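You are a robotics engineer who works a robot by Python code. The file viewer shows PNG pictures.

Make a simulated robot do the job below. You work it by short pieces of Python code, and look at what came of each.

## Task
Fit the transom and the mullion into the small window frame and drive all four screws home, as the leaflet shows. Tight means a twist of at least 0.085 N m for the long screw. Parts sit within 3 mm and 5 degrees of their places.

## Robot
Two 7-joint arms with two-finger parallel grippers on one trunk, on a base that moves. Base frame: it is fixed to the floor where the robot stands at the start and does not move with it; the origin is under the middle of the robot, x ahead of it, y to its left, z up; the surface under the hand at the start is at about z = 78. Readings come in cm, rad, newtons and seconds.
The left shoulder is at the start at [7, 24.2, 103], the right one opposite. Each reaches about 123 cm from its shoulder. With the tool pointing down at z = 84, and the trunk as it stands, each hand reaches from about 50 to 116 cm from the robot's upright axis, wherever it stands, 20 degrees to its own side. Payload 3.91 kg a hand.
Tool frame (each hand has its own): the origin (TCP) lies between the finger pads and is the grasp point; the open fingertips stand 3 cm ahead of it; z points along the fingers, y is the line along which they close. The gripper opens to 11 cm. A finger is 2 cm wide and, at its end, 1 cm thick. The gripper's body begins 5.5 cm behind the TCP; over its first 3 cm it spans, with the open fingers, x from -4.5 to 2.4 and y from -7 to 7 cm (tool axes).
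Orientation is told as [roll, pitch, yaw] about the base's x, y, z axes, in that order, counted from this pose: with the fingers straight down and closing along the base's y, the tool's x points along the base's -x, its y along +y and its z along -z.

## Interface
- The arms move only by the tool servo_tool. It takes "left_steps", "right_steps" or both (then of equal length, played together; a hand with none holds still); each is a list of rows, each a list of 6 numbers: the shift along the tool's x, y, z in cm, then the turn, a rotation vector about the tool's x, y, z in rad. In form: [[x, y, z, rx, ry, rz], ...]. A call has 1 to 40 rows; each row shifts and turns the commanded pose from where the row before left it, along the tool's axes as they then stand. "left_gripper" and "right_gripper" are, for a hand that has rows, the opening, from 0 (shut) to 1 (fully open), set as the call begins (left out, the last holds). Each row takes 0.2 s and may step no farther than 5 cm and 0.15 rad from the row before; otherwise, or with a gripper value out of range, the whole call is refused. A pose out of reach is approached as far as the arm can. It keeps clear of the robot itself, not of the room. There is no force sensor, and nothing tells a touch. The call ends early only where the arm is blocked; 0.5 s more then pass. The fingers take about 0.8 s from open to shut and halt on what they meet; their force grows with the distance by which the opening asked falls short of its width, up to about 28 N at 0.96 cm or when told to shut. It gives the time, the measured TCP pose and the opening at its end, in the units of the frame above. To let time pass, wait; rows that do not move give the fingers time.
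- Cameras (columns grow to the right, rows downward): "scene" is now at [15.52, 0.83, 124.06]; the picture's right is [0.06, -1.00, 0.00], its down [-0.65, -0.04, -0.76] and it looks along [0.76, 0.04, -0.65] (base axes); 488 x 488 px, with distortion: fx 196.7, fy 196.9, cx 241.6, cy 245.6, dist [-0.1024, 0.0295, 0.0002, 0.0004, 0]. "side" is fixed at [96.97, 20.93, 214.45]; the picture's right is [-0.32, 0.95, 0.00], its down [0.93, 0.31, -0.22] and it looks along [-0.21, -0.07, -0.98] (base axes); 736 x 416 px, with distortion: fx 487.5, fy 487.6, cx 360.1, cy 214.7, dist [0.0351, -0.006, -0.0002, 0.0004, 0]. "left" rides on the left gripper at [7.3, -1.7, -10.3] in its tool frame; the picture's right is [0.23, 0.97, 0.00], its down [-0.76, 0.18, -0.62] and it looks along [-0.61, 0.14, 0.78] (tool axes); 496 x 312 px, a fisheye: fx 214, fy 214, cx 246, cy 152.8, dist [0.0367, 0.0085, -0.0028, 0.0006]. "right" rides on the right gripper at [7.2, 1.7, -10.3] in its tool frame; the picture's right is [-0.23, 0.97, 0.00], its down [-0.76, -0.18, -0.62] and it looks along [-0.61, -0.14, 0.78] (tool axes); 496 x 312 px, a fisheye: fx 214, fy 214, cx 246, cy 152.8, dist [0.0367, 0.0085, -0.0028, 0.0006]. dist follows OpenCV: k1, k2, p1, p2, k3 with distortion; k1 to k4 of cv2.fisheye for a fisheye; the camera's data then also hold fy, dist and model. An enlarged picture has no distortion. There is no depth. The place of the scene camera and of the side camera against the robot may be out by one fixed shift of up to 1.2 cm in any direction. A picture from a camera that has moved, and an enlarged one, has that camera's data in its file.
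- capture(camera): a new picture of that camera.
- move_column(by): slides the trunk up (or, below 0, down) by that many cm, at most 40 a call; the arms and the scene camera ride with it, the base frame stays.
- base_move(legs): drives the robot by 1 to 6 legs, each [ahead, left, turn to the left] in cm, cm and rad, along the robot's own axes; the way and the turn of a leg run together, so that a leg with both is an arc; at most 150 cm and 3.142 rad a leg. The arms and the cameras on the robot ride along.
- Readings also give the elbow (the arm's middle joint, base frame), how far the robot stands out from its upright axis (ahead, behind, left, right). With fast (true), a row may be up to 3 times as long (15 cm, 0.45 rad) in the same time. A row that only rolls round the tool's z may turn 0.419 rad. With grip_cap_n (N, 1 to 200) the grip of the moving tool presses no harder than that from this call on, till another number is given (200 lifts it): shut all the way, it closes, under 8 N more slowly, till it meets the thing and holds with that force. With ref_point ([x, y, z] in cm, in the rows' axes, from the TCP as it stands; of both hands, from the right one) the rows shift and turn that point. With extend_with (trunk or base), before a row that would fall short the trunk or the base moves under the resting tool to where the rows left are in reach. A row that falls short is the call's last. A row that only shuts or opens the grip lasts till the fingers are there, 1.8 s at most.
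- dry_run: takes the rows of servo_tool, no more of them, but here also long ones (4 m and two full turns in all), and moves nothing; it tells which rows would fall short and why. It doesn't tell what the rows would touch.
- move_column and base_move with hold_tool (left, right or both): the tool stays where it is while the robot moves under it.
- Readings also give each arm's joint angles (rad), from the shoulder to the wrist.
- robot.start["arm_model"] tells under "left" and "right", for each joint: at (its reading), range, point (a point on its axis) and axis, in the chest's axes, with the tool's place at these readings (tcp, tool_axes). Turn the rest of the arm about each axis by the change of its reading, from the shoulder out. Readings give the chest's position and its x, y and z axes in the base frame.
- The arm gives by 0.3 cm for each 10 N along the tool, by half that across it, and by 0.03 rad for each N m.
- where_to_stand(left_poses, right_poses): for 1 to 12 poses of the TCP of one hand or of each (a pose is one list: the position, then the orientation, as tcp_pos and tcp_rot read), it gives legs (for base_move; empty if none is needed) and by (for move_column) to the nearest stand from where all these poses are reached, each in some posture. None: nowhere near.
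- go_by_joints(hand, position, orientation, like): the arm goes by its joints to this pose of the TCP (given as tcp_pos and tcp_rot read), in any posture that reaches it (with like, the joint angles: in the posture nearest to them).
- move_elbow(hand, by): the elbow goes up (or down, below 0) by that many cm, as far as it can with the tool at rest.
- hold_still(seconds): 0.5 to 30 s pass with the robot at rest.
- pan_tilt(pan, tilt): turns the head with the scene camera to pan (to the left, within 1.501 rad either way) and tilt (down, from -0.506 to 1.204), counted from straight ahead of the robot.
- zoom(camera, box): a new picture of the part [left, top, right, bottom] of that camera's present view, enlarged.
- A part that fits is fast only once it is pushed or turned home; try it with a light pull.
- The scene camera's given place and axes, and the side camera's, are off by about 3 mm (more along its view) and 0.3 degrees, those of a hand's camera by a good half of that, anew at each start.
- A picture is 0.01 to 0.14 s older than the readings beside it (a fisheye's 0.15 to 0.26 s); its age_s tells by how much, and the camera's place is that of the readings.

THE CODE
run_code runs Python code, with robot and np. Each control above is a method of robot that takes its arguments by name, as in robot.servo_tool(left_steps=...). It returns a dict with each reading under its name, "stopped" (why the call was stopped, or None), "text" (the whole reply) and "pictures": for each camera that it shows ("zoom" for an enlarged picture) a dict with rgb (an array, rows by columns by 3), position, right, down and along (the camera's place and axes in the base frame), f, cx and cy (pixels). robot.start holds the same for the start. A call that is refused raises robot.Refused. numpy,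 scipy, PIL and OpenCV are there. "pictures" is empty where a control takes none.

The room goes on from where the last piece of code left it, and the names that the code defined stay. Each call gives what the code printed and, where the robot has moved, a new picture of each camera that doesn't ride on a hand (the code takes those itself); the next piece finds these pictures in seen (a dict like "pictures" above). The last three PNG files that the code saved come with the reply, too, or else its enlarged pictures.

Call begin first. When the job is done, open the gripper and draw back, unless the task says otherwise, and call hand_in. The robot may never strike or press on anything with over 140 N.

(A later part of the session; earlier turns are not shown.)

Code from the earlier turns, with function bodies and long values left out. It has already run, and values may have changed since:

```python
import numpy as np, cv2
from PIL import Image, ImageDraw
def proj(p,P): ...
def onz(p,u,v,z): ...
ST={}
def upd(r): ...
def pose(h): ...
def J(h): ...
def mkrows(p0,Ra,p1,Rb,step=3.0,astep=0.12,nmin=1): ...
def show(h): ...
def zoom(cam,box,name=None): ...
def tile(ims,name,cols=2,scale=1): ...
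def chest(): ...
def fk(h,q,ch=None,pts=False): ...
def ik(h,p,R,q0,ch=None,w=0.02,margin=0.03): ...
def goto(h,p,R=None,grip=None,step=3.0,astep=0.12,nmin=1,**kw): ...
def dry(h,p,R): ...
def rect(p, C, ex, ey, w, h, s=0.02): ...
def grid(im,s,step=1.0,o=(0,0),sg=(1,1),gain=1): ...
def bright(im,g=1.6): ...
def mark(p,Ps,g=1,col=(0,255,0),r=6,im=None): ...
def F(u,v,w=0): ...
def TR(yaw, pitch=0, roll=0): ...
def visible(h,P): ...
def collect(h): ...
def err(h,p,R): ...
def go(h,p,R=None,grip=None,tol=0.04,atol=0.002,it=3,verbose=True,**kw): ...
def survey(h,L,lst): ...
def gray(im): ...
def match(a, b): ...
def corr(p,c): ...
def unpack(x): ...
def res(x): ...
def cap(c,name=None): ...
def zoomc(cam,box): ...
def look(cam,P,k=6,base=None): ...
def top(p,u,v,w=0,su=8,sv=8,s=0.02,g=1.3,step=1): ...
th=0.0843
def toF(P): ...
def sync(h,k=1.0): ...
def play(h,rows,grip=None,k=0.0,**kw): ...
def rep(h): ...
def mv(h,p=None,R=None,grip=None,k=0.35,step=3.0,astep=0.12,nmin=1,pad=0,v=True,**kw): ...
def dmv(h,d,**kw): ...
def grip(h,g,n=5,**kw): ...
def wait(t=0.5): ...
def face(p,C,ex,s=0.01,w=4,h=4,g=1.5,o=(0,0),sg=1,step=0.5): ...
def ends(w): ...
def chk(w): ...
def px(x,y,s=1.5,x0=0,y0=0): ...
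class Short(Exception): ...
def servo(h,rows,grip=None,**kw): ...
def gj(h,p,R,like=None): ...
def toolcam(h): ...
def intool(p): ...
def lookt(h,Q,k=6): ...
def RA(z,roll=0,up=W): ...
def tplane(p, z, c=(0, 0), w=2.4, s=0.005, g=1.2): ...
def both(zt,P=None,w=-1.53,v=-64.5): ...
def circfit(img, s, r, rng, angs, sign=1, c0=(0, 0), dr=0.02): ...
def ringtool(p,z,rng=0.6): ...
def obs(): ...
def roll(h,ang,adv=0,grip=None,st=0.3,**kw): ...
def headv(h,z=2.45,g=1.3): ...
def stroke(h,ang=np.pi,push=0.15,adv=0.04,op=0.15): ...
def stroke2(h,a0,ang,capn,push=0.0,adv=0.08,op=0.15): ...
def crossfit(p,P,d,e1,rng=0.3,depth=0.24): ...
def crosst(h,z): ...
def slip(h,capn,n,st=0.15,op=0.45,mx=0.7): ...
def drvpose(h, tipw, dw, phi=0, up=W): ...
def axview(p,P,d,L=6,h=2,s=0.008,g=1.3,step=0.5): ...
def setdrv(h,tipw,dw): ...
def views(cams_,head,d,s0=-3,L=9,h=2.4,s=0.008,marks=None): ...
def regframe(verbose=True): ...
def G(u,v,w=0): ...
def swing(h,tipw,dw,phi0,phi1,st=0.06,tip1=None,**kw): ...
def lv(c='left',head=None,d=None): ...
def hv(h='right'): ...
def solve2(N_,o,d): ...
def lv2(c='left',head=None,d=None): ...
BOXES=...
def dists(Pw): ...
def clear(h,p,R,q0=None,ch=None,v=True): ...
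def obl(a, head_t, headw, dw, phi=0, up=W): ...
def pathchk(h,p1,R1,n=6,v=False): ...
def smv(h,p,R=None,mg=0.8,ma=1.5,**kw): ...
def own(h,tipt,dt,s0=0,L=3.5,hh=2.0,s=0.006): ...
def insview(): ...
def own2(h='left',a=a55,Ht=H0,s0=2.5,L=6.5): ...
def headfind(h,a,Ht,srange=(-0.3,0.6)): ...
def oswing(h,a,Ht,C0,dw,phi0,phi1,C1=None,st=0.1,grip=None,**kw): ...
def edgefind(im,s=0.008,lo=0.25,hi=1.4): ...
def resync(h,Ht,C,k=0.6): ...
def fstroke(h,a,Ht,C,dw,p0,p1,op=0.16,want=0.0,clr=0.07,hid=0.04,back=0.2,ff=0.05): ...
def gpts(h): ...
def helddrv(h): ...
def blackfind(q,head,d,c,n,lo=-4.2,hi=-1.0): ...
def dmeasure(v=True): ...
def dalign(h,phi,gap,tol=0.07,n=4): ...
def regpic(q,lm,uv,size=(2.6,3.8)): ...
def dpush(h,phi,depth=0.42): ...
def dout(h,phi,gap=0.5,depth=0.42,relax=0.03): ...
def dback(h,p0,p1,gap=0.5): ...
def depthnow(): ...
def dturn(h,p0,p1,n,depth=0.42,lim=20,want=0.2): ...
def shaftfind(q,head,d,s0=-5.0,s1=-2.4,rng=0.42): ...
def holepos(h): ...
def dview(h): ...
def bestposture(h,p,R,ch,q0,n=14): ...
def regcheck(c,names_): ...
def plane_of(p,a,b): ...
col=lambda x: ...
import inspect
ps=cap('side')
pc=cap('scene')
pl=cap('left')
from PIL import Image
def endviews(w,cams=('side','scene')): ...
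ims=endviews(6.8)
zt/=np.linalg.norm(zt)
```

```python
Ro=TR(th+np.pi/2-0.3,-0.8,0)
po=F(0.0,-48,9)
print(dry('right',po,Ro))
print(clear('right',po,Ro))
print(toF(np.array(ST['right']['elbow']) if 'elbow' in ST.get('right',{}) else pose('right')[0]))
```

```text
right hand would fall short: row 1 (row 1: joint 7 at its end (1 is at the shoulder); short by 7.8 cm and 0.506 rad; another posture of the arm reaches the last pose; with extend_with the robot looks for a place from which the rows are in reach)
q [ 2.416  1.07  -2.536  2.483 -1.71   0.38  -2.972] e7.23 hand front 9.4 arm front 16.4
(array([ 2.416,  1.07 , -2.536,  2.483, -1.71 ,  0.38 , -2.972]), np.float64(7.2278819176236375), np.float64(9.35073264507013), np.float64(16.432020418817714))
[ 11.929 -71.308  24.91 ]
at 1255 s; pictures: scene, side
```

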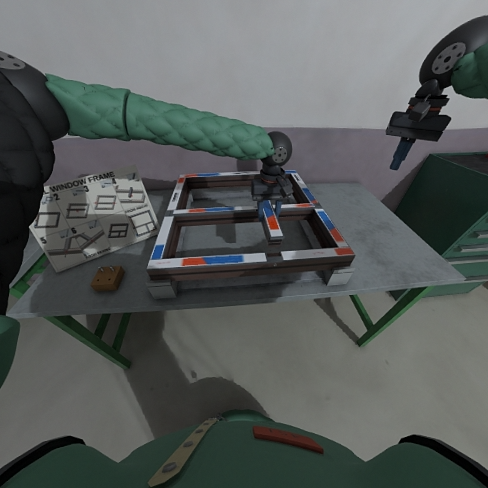

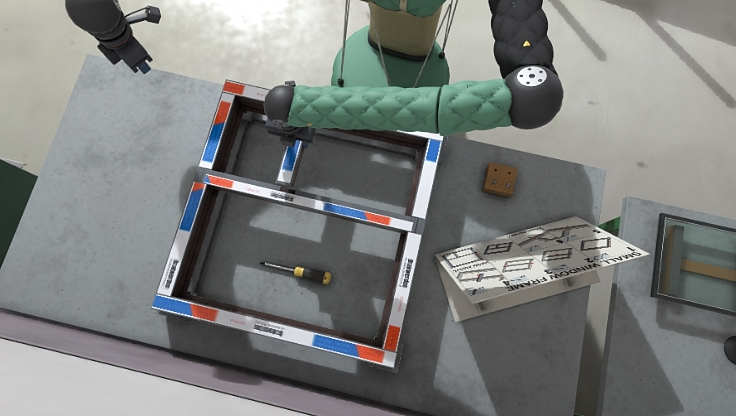

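```python
Ro=TR(th-np.pi/2,0.8,0)
print(np.round(Ro,2))
po=F(0.5,-48,8)
print(dry('right',po,Ro))
print(clear('right',po,Ro)[1:])
```

```text
[[-0.06  1.   -0.06]
 [ 0.69  0.08  0.71]
 [ 0.72  0.   -0.7 ]]
every row is in reach
q [ 1.975  1.234 -2.019  2.287 -0.912  0.847 -0.904] e0.00 hand front 8.6 arm front 15.7
(np.float64(2.6813925496533413e-05), np.float64(8.603784492361555), np.float64(15.739056534602739))
at 1255 s; pictures: scene, side
```

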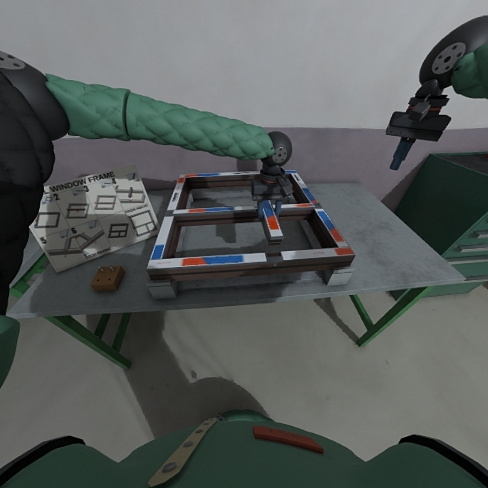

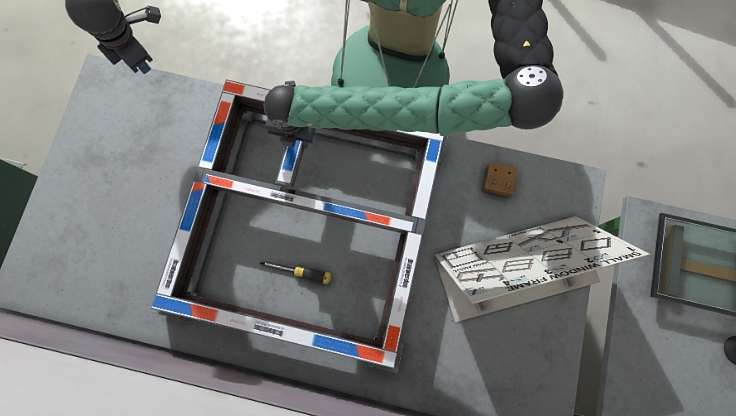

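```python
Ro=TR(th-np.pi/2,1.1,0)
po=F(0.3,-48,7)
smv('right',F(0.3,-56,16),Ro)
smv('right',po,Ro)
p=look('right',F(2.5,-38,2.5),3)
Image.fromarray(p['rgb']).save('r.png')
pr=cap('right'); Image.fromarray(pr['rgb']).resize((992,624)).save('r0.png')
```

```text
path: ik 0.00 hand 14.5 arm 21.4
right F [  0.314 -55.785  15.86 ] meas-cmd(F) [ 0.014  0.215 -0.14 ] [1.    0.907 2.279] w 0.0 J [ 1.953  1.431 -1.885  2.208 -0.517  0.986 -1.203] t 1258.1
path: ik 0.00 hand 5.5 arm 10.4
right F [  0.534 -47.845   6.88 ] meas-cmd(F) [ 0.234  0.155 -0.12 ] [1.    0.907 2.279] w 0.0 J [ 1.876  1.307 -2.007  2.278 -0.571  0.731 -1.267] t 1260.1
at 1260 s; pictures: scene, side, r.png, r0.png
```

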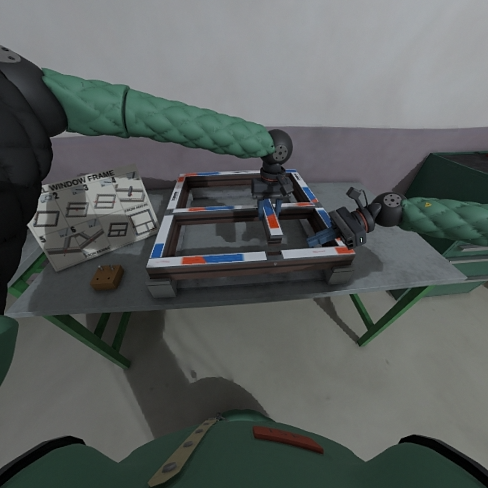

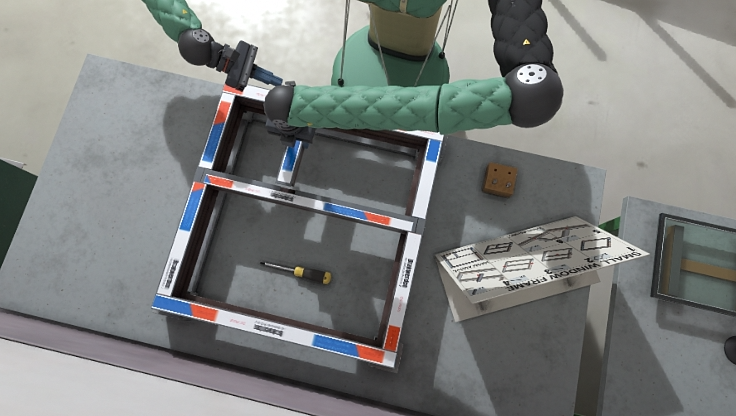

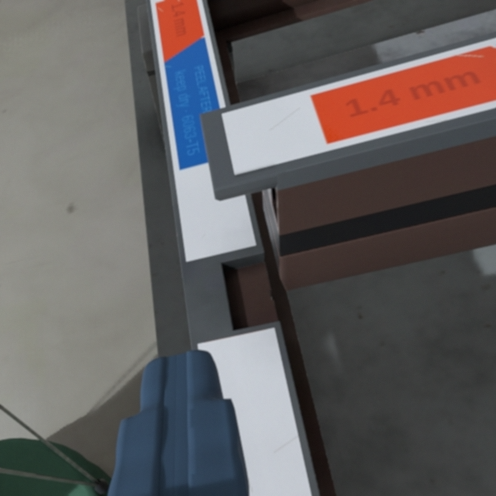

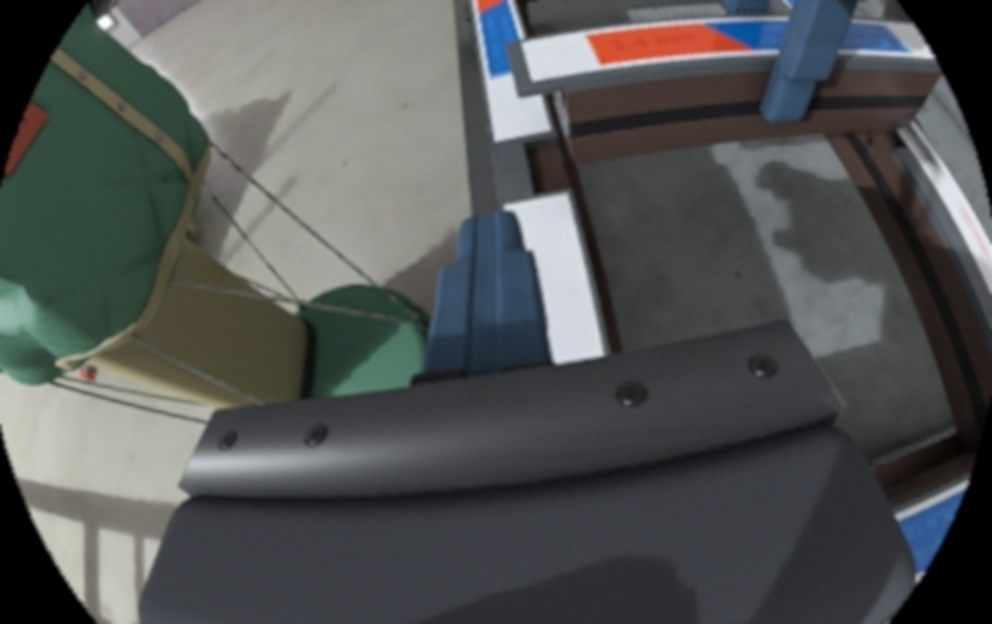

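```python
mv('left',F(14.72,-37.07,5.8),TR(th),step=0.6,pad=2)
def ends(w):
    ims=[]
    p=look('right',F(2.5,-38,w*0.5),3.5); print('rcam',toF(p['position']))
    ims.append(top(p,2.0,-37.1,w,su=8,sv=8,s=0.02)); ims.append(top(p,2.0,-37.1,0,su=8,sv=8,s=0.02))
    ims.append(np.array(Image.fromarray(p['rgb']).resize((400,400))))
    p=look('scene',F(2,-37.1,w*0.6),6)
    ims.append(top(p,2.0,-37.1,w,su=8,sv=8,s=0.02))
    p=look('side',F(27.3,-37.1,w*0.5),6)
    ims.append(top(p,27.3,-37.1,w,su=8,sv=8,s=0.02)); ims.append(top(p,27.3,-37.1,0,su=8,sv=8,s=0.02))
    tile([np.array(i) for i in ims],'b.png',3)
ends(5.75)
```

```text
left F [ 14.764 -37.156   5.96 ] meas-cmd(F) [ 0.044 -0.086  0.16 ] [ 0.   1.  -0.3] w 3.97 J [ 1.944  0.33  -1.906  1.845  1.859 -1.283  1.497] t 1261.0
rcam [  2.133 -53.752  18.12 ]
at 1261 s; pictures: scene, side, b.png
```

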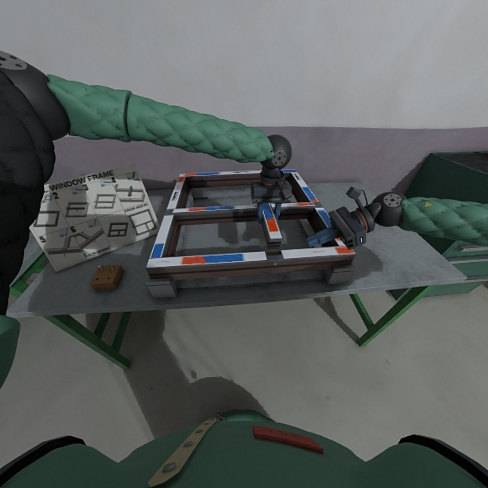

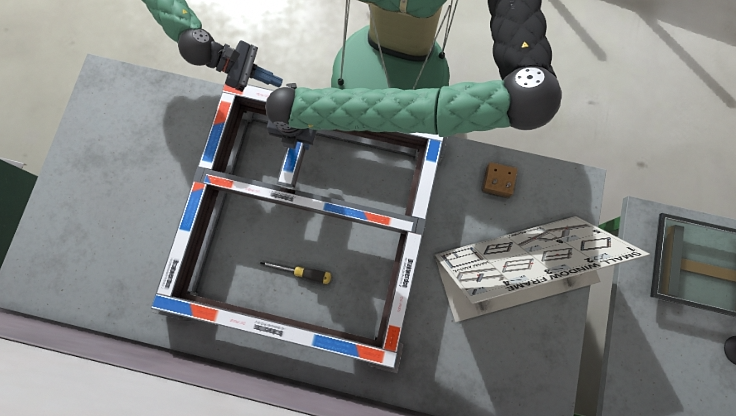

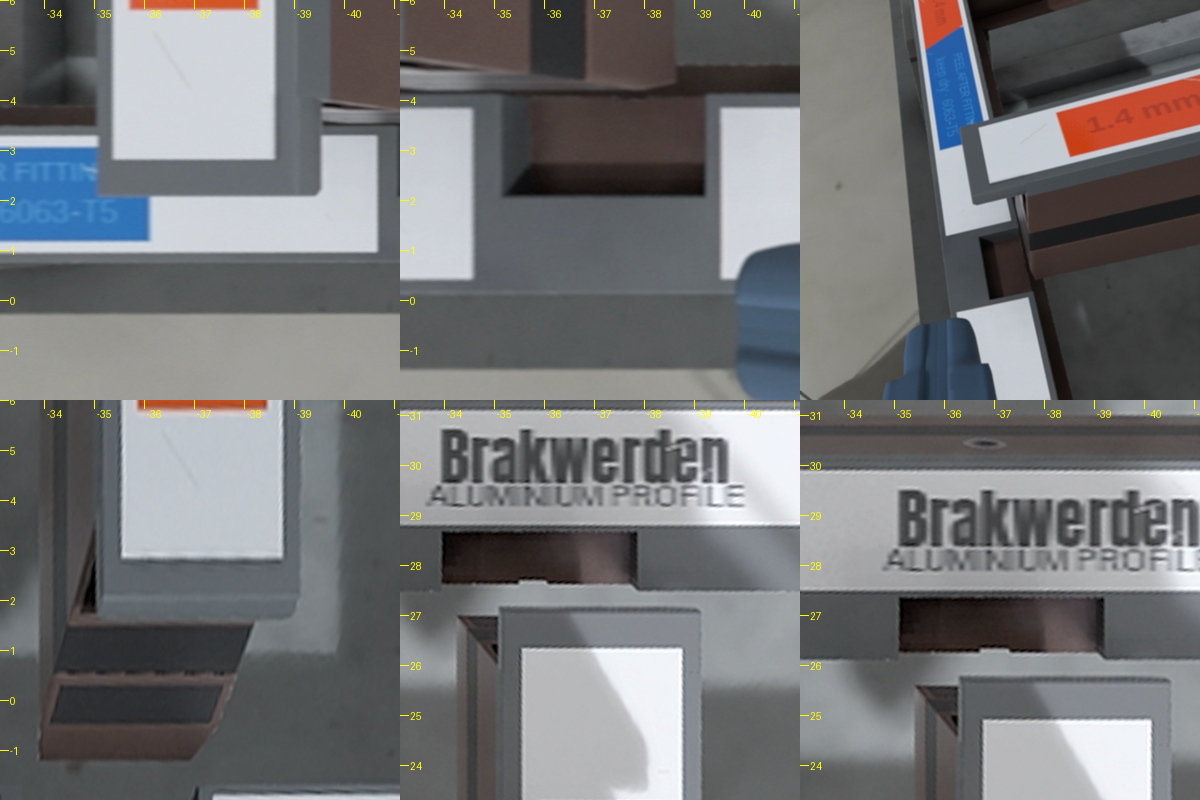

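```python
dmv('left',(0.1,-0.05,0),pad=1)
dmv('left',(0,0,-1.2),step=0.3,pad=1)
dmv('left',(0,0,-1.6),step=0.4,pad=2)
w=toF(pose('left')[0])[2]-0.2
print(w)
ends(w)
```

```text
left F [ 14.758 -37.115   5.83 ] meas-cmd(F) [-0.078  0.035 -0.026] [ 0.     0.65  -0.195] w 3.97 J [ 1.944  0.33  -1.904  1.841  1.861 -1.285  1.496] t 1261.5
left F [ 14.761 -37.195   4.75 ] meas-cmd(F) [-0.075 -0.046  0.094] [ 0.     0.65  -0.195] w 3.97 J [ 1.93   0.328 -1.911  1.845  1.845 -1.274  1.501] t 1262.7
left F [ 14.813 -37.049   3.05 ] meas-cmd(F) [-0.022  0.101 -0.006] [ 0.     0.65  -0.195] w 3.97 J [ 1.913  0.323 -1.929  1.845  1.822 -1.253  1.508] t 1264.0
2.849999999999997
rcam [  2.142 -53.763  18.12 ]
at 1264 s; pictures: scene, side, b.png
```

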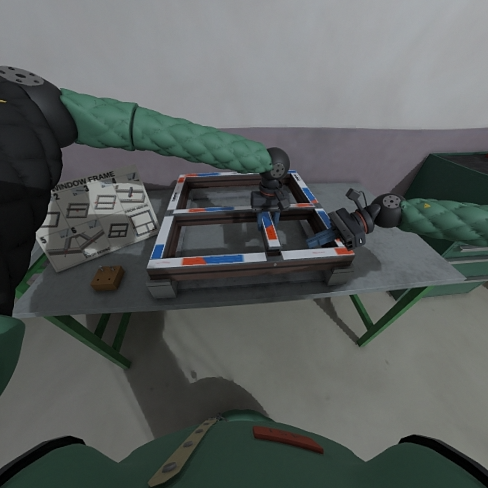

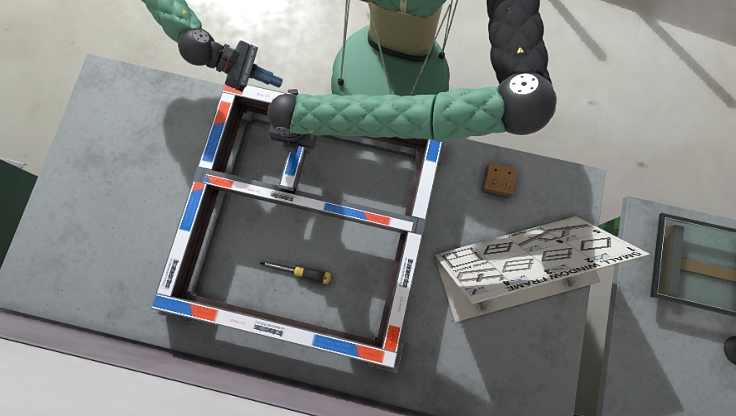

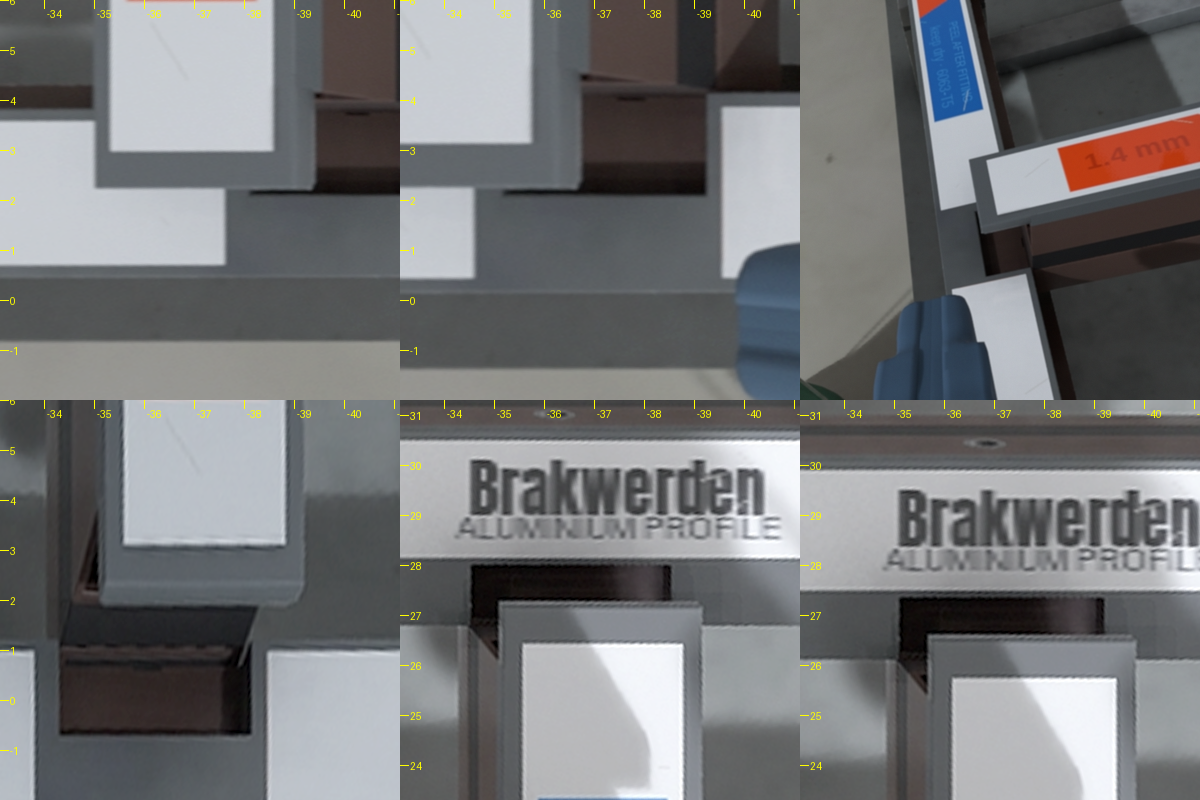

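```python
dmv('left',(0,-0.03,-1.8),step=0.3,pad=2)
w=toF(pose('left')[0])[2]-0.2
print(w)
ends(w)
```

```text
left F [ 14.779 -37.107   1.24 ] meas-cmd(F) [-0.057  0.073 -0.016] [ 0.     0.65  -0.195] w 3.97 J [ 1.892  0.319 -1.939  1.847  1.798 -1.239  1.518] t 1265.9
1.0400000000000091
rcam [  2.142 -53.763  18.12 ]
at 1266 s; pictures: scene, side, b.png
```

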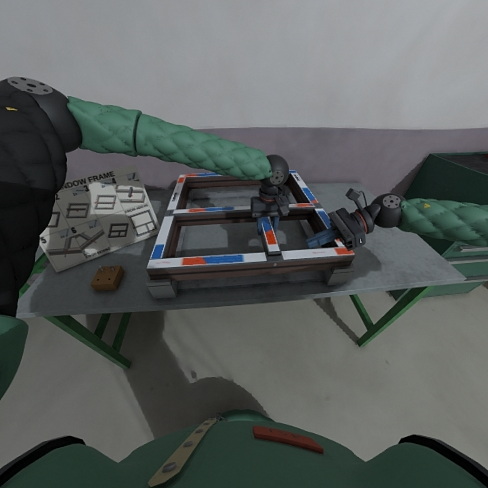

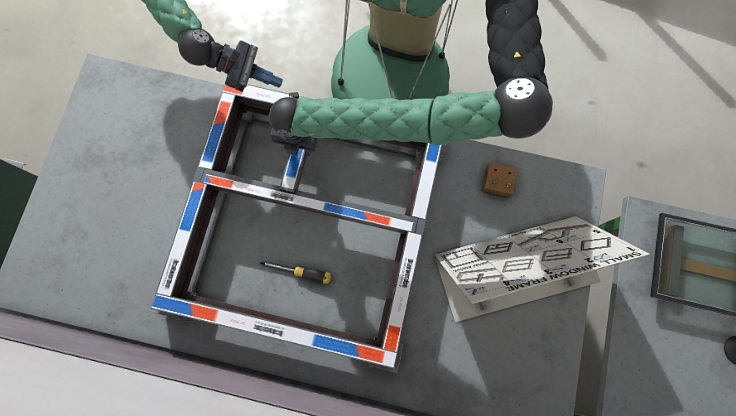

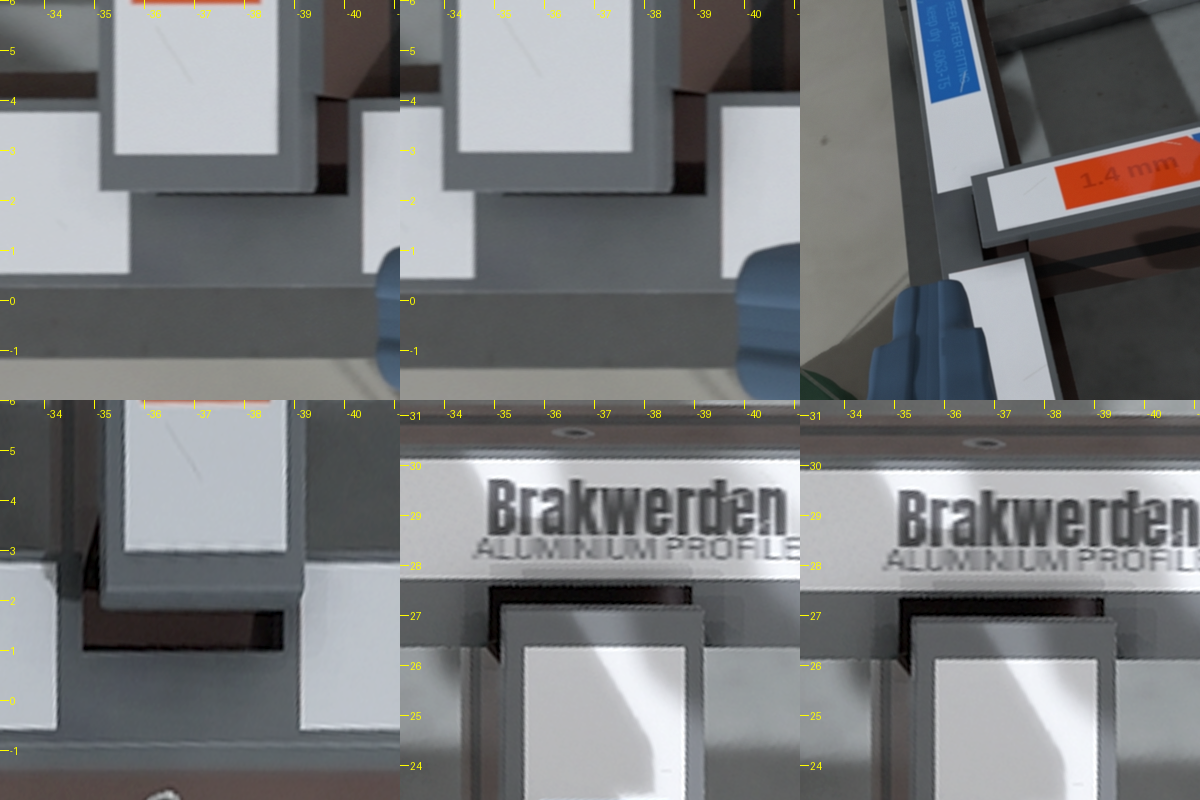

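```python
dmv('left',(0,0.0,-0.7),step=0.15,pad=2)
dmv('left',(0,0.0,-0.45),step=0.15,pad=2)
w=toF(pose('left')[0])[2]-0.2
print(w)
ends(0.0)
```

```text
left F [ 14.791 -37.078   0.56 ] meas-cmd(F) [-0.044  0.102  0.004] [ 0.     0.65  -0.195] w 3.97 J [ 1.885  0.318 -1.944  1.847  1.791 -1.234  1.52 ] t 1267.4
left F [ 14.878 -37.115   0.07 ] meas-cmd(F) [ 0.043  0.065 -0.036] [ 0.     0.65  -0.195] w 3.97 J [ 1.88   0.318 -1.946  1.847  1.784 -1.23   1.522] t 1268.7
-0.12999999999999262
rcam [  2.142 -53.763  18.12 ]
at 1269 s; pictures: scene, side, b.png
```

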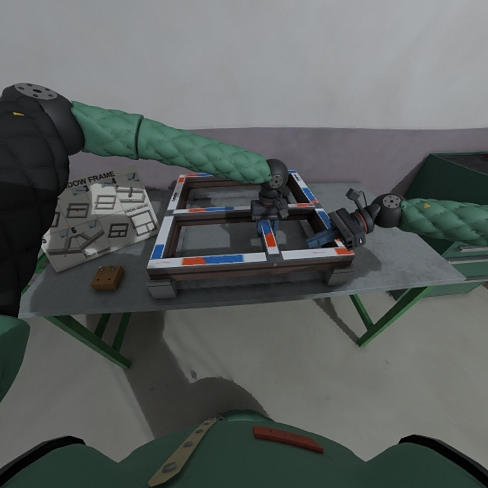

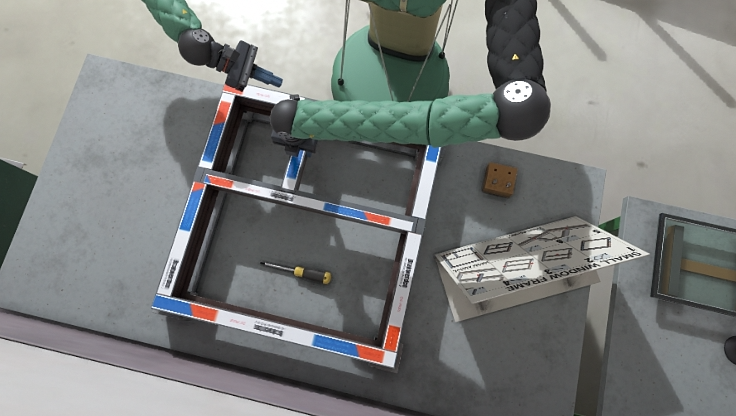

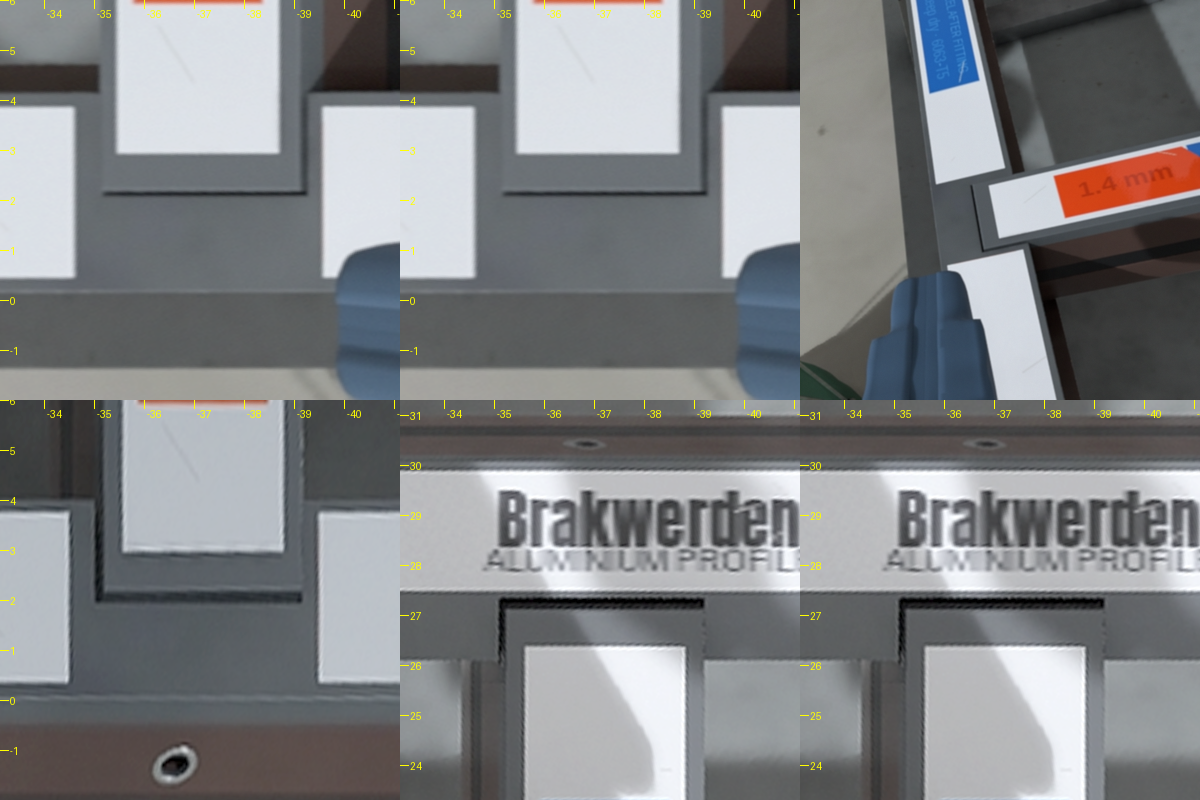

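```python
dmv('left',(0,0.0,-0.12),step=0.12,pad=2)
grip('left',0.6)
dmv('left',(0,0,14),step=2)
ends(0.0)
regframe()
BOXES['mullion']=([2,-39.1,-5.3],[27.3,-35.1,0])
```

```text
left F [ 14.754 -37.165   0.01 ] meas-cmd(F) [-0.082  0.015  0.024] [ 0.     0.65  -0.195] w 3.97 J [ 1.878  0.318 -1.948  1.847  1.782 -1.229  1.522] t 1269.3
left width 6.61
left F [ 14.66  -37.087  13.91 ] meas-cmd(F) [-0.176  0.093 -0.076] [ 2.     0.65  -0.196] w 6.61 J [ 2.016  0.34  -1.845  1.817  1.95  -1.365  1.464] t 1272.8
rcam [  2.153 -53.753  18.12 ]
frame shift [ 0.098 -0.091  0.   ] 8 0.03859335515885945
at 1273 s; pictures: scene, side, b.png
```

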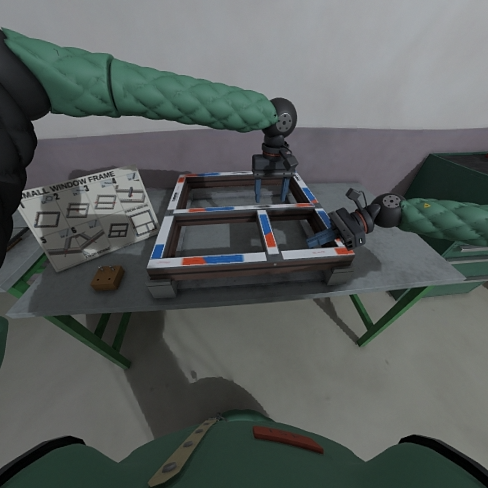

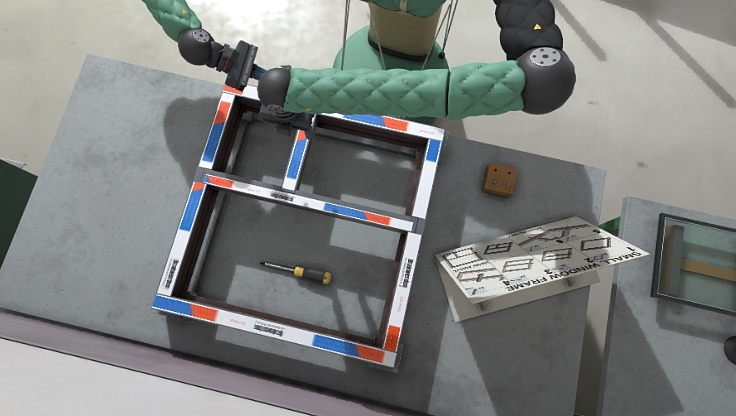

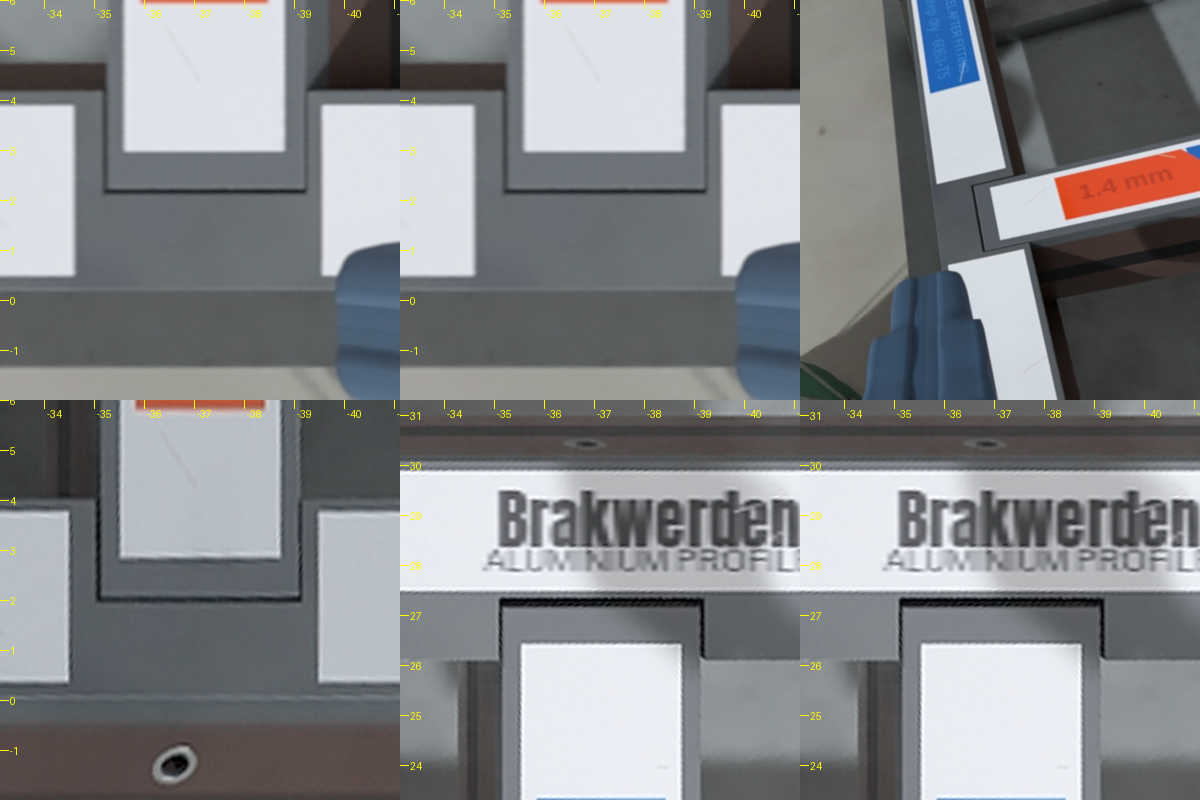

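```python
smv('right',F(-2,-62,18),TR(th-np.pi/2,0.7,0))
ims=[]
for pan in (1.5,-1.5):
    r=robot.pan_tilt(pan=pan,tilt=0.7); upd(r)
    p=robot.capture(camera='scene')['pictures']['scene']; ims.append(cv2.resize(bright(p['rgb'],1.3),(732,732)))
r=robot.pan_tilt(pan=0,tilt=0.75); upd(r)
tile(ims,'b.png',2)
print({k:v for k,v in ST.items() if 'joint' not in k and k not in('text','pictures')})
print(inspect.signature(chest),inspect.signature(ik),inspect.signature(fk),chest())
```

```text
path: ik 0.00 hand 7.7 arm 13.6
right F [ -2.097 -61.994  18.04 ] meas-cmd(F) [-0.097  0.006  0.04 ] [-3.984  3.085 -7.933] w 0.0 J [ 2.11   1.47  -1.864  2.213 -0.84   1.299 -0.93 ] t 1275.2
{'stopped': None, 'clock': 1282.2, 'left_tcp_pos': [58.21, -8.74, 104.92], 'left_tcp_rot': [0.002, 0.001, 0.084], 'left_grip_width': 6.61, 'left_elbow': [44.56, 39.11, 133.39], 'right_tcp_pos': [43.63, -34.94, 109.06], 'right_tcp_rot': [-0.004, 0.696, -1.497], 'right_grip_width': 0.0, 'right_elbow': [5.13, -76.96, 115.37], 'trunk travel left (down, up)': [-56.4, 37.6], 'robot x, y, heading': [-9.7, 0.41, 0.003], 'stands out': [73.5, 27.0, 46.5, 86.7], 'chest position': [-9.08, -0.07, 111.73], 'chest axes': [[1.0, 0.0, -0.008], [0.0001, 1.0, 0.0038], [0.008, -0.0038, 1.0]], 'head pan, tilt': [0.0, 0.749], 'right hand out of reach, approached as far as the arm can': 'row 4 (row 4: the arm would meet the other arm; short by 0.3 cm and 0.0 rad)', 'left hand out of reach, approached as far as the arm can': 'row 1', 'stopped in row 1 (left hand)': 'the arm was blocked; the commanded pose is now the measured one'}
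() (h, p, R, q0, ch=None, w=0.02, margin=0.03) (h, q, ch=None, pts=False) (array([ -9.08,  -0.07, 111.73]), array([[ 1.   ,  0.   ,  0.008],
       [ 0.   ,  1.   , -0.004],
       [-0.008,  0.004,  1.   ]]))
at 1282 s; pictures: scene, side, b.png
```

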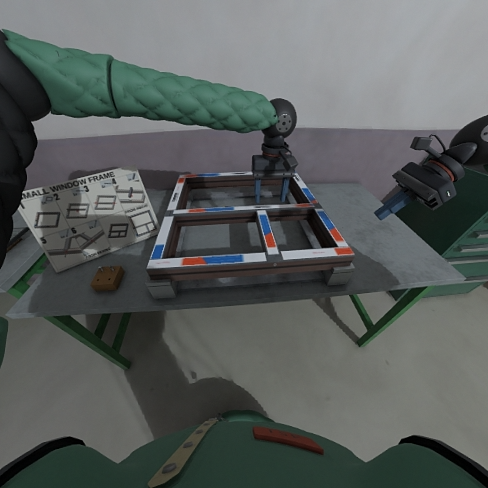

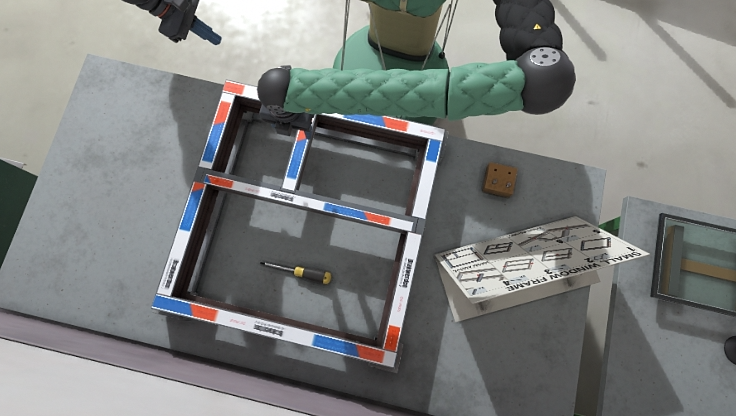

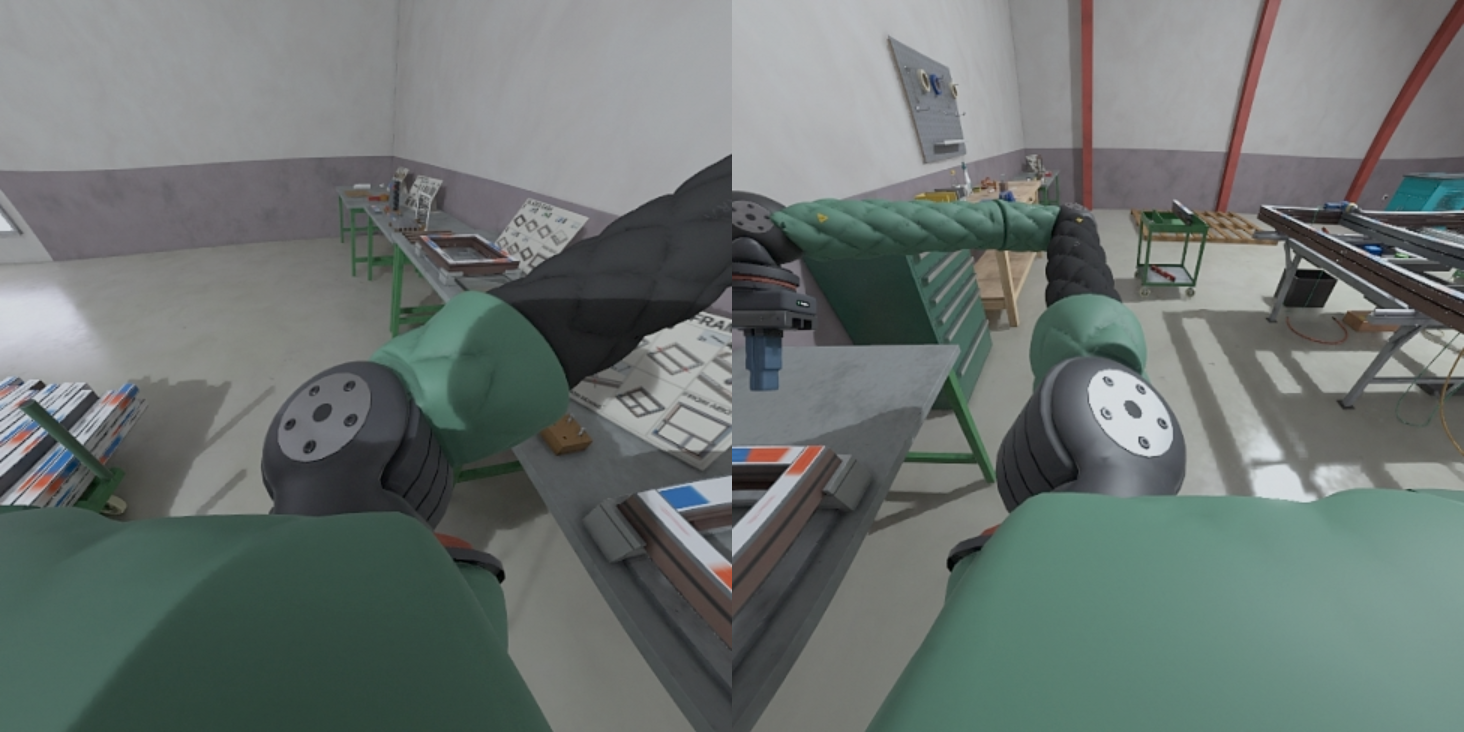

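```python
r=robot.pan_tilt(pan=1.5,tilt=0.7); upd(r)
p=cap('scene')
for px,z in [((77,341),0),((96,268),25),((88,257),35),((16,270),70)]:
    print(px,z,onz(p,px[0],px[1],z))
r=robot.pan_tilt(pan=0,tilt=0.75); upd(r)
for yaw,pitch in [(np.pi,0.5),(np.pi+0.5,0.6),(0,0.6),(-0.5,0.6),(-0.3,0.9)]:
    R_=TR(yaw,pitch);print(yaw,pitch,np.round(R_[:,2],2),np.round(R_[:,0],2),dry('right',np.array([25,-65,112.]),R_)[:90])
```

```text
(77, 341) 0 [-116.573   73.746    0.   ]
(96, 268) 25 [-112.687  121.13    25.   ]
(88, 257) 35 [-115.479  123.521   35.   ]
(16, 270) 70 [-107.738   76.317   70.   ]
3.141592653589793 0.5 [ 0.48 -0.   -0.88] [ 0.88 -0.    0.48] every row is in reach
3.641592653589793 0.6 [ 0.5   0.27 -0.83] [0.72 0.4  0.56] every row is in reach
0 0.6 [-0.56  0.   -0.83] [-0.83  0.    0.56] every row is in reach
-0.5 0.6 [-0.5   0.27 -0.83] [-0.72  0.4   0.56] every row is in reach
-0.3 0.9 [-0.75  0.23 -0.62] [-0.59  0.18  0.78] every row is in reach
at 1286 s; pictures: scene, side
```

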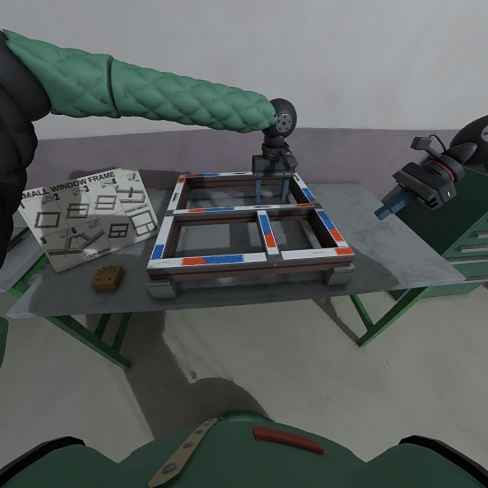

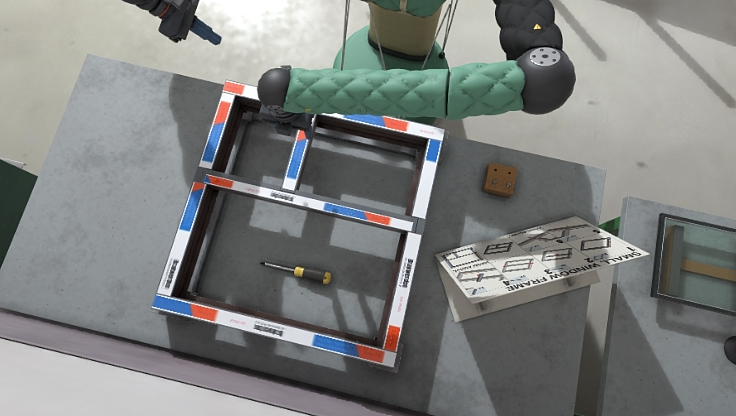

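```python
smv('right',np.array([25,-65,112.]),TR(-0.4,0.9))
p=cap('right')
pts=[[x,y,0] for x in(-40,-60,-80,-100) for y in(-60,-30,0,30)]
im=Image.fromarray(cv2.resize(bright(p['rgb'],1.2),(992,624)));dr=ImageDraw.Draw(im)
for P in pts:
    x,y=proj(p,np.array(P,float))*2;dr.ellipse([x-3,y-3,x+3,y+3],outline=(255,0,255));dr.text((x+4,y),'%d,%d'%(P[0],P[1]),fill=(255,255,0))
im.save('b.png')
```

```text
path: ik 0.00 hand 22.1 arm 31.5
right F [-23.262 -90.373  20.88 ] meas-cmd(F) [-0.081 -0.003 -0.1  ] [ 2.115  0.017 -2.351] w 0.0 J [ 0.319  2.192 -0.578  1.988 -0.696  2.005 -2.684] t 1291.4
at 1291 s; pictures: scene, side, b.png
```

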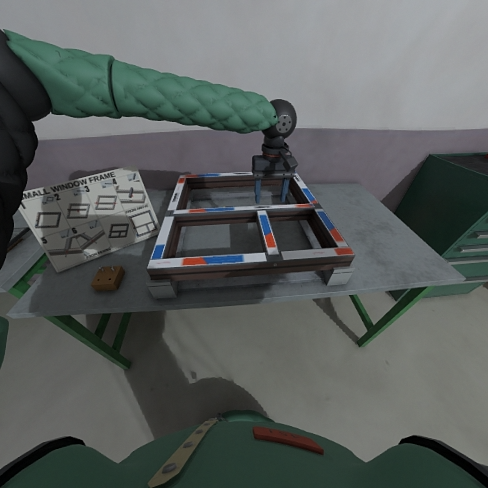

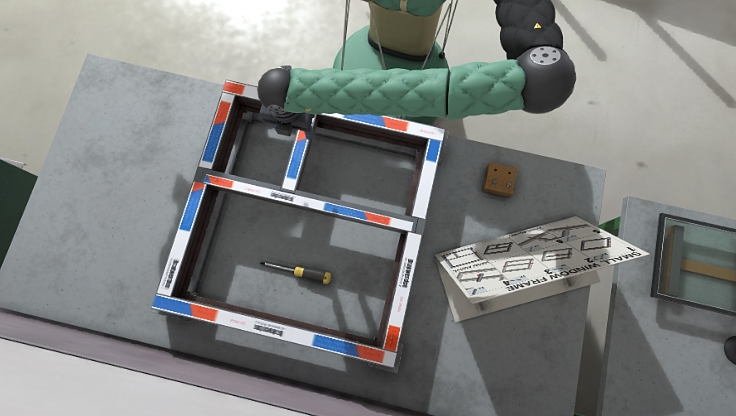

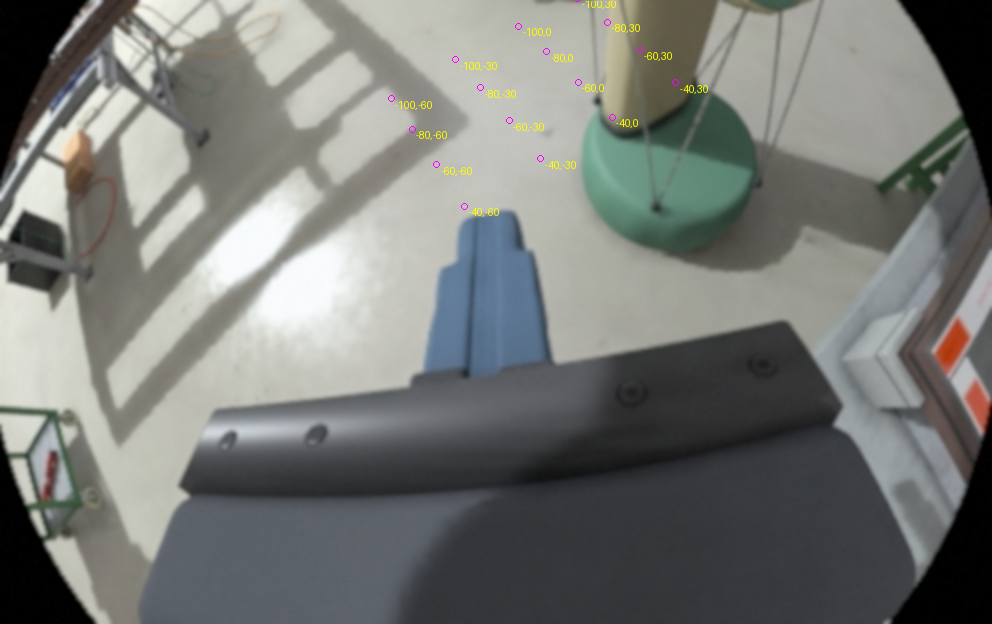

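```python
smv('right',F(0,-75,22),TR(th-0.9))
smv('left',F(10,-10,16),TR(th),grip=0.2)
smv('left',F(9.02,17.03,6),TR(th))
smv('left',F(9.02,17.03,-7.3+4.5),TR(th),pad=2)
p=lookt('left',[0,0,4.5]);c,sc=ringtool(p,4.5);print(c,sc)
ims=[tplane(p,4.5,w=2.4,s=0.006)]
for c_ in('side','scene'):
    q=look(c_,F(9,19,-7.3),6); ims.append(top(q,9.02,19,-7.3,su=8,sv=8,s=0.02))
tile(ims,'b.png',3)
```

```text
path: ik 0.00 hand 28.3 arm 37.5
right F [  0.013 -74.787  22.   ] meas-cmd(F) [0.013 0.213 0.   ] [-2.346 -1.87   4.7  ] w 0.0 J [-0.016  2.321 -0.002  2.112 -0.915  1.192 -1.911] t 1293.8
path: ik 0.00 hand 19.8 arm 27.9
left F [ 9.895 -9.859 16.17 ] meas-cmd(F) [-0.105  0.141  0.17 ] [ 1.998 -1.004 -4.299] w 2.2 J [ 2.114  0.867 -1.895  2.157  1.906 -1.466  1.3  ] t 1296.2
path: ik 0.00 hand 14.3 arm 24.0
left F [ 9.028 17.291  6.11 ] meas-cmd(F) [0.008 0.261 0.11 ] [ 2.    -0.002 -2.3  ] w 2.2 J [ 2.086  1.388 -2.035  2.187  1.662 -1.552  0.86 ] t 1299.2
path: ik 0.00 hand 10.0 arm 18.0
left F [ 9.231 17.073 -2.91 ] meas-cmd(F) [ 0.211  0.043 -0.11 ] [ 2.    -0.002 -2.3  ] w 2.2 J [ 1.998  1.377 -2.129  2.187  1.55  -1.41   0.873] t 1300.3
[0.195 0.04 ] 24.72731284691975
at 1300 s; pictures: scene, side, b.png
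```

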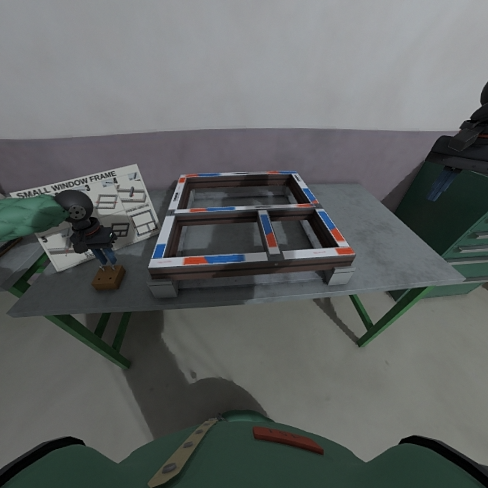

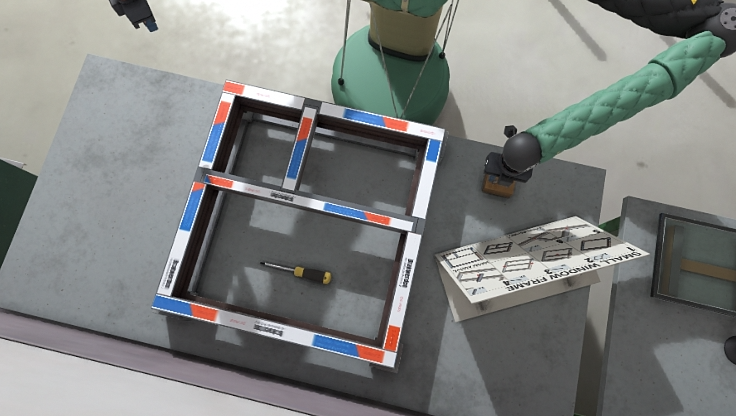

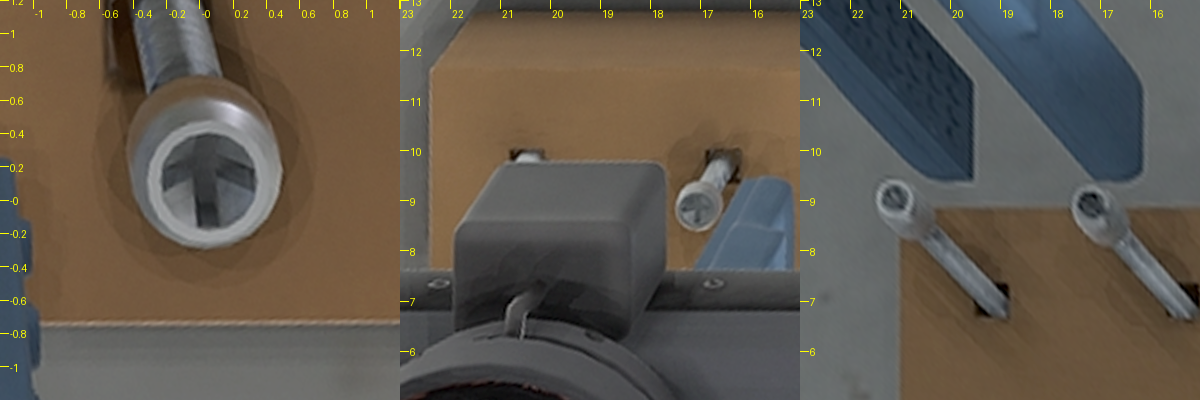

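```python
play('left',[[0.13,0.03,0.45,0,0,0],[0,0,0.45,0,0,0],[0.]*6]);wait();rep('left')
z=toF(pose('left')[0])[2]+7.3
p=lookt('left',[0,0,3.5]);c,sc=ringtool(p,3.5);print(z,c,sc)
ims=[tplane(p,3.5,w=2.4,s=0.006)]
play('left',[[0,0,0.65,0,0,0],[0,0,0.65,0,0,0],[0.]*6]);wait();rep('left')
z=toF(pose('left')[0])[2]+7.3
p=lookt('left',[0,0,2.2]);c,sc=ringtool(p,2.2);print(z,c,sc)
ims.append(tplane(p,2.2,w=2.4,s=0.006))
tile(ims,'b.png',3)
```

```text
left F [ 9.037 17.039 -3.71 ] meas-cmd(F) [ 0.073 -0.037  0.028] [ 1.3   -0.001 -1.495] w 2.2 J [ 1.984  1.377 -2.133  2.187  1.538 -1.396  0.876] t 1301.7
3.590000000000006 [0.125 0.06 ] 24.996376278846906
left F [ 9.017 17.041 -5.07 ] meas-cmd(F) [ 0.054 -0.036 -0.032] [ 1.3   -0.001 -1.495] w 2.2 J [ 1.963  1.374 -2.138  2.185  1.52  -1.377  0.878] t 1302.9
2.2300000000000066 [0.155 0.09 ] 22.15118300053754
at 1303 s; pictures: scene, side, b.png
```

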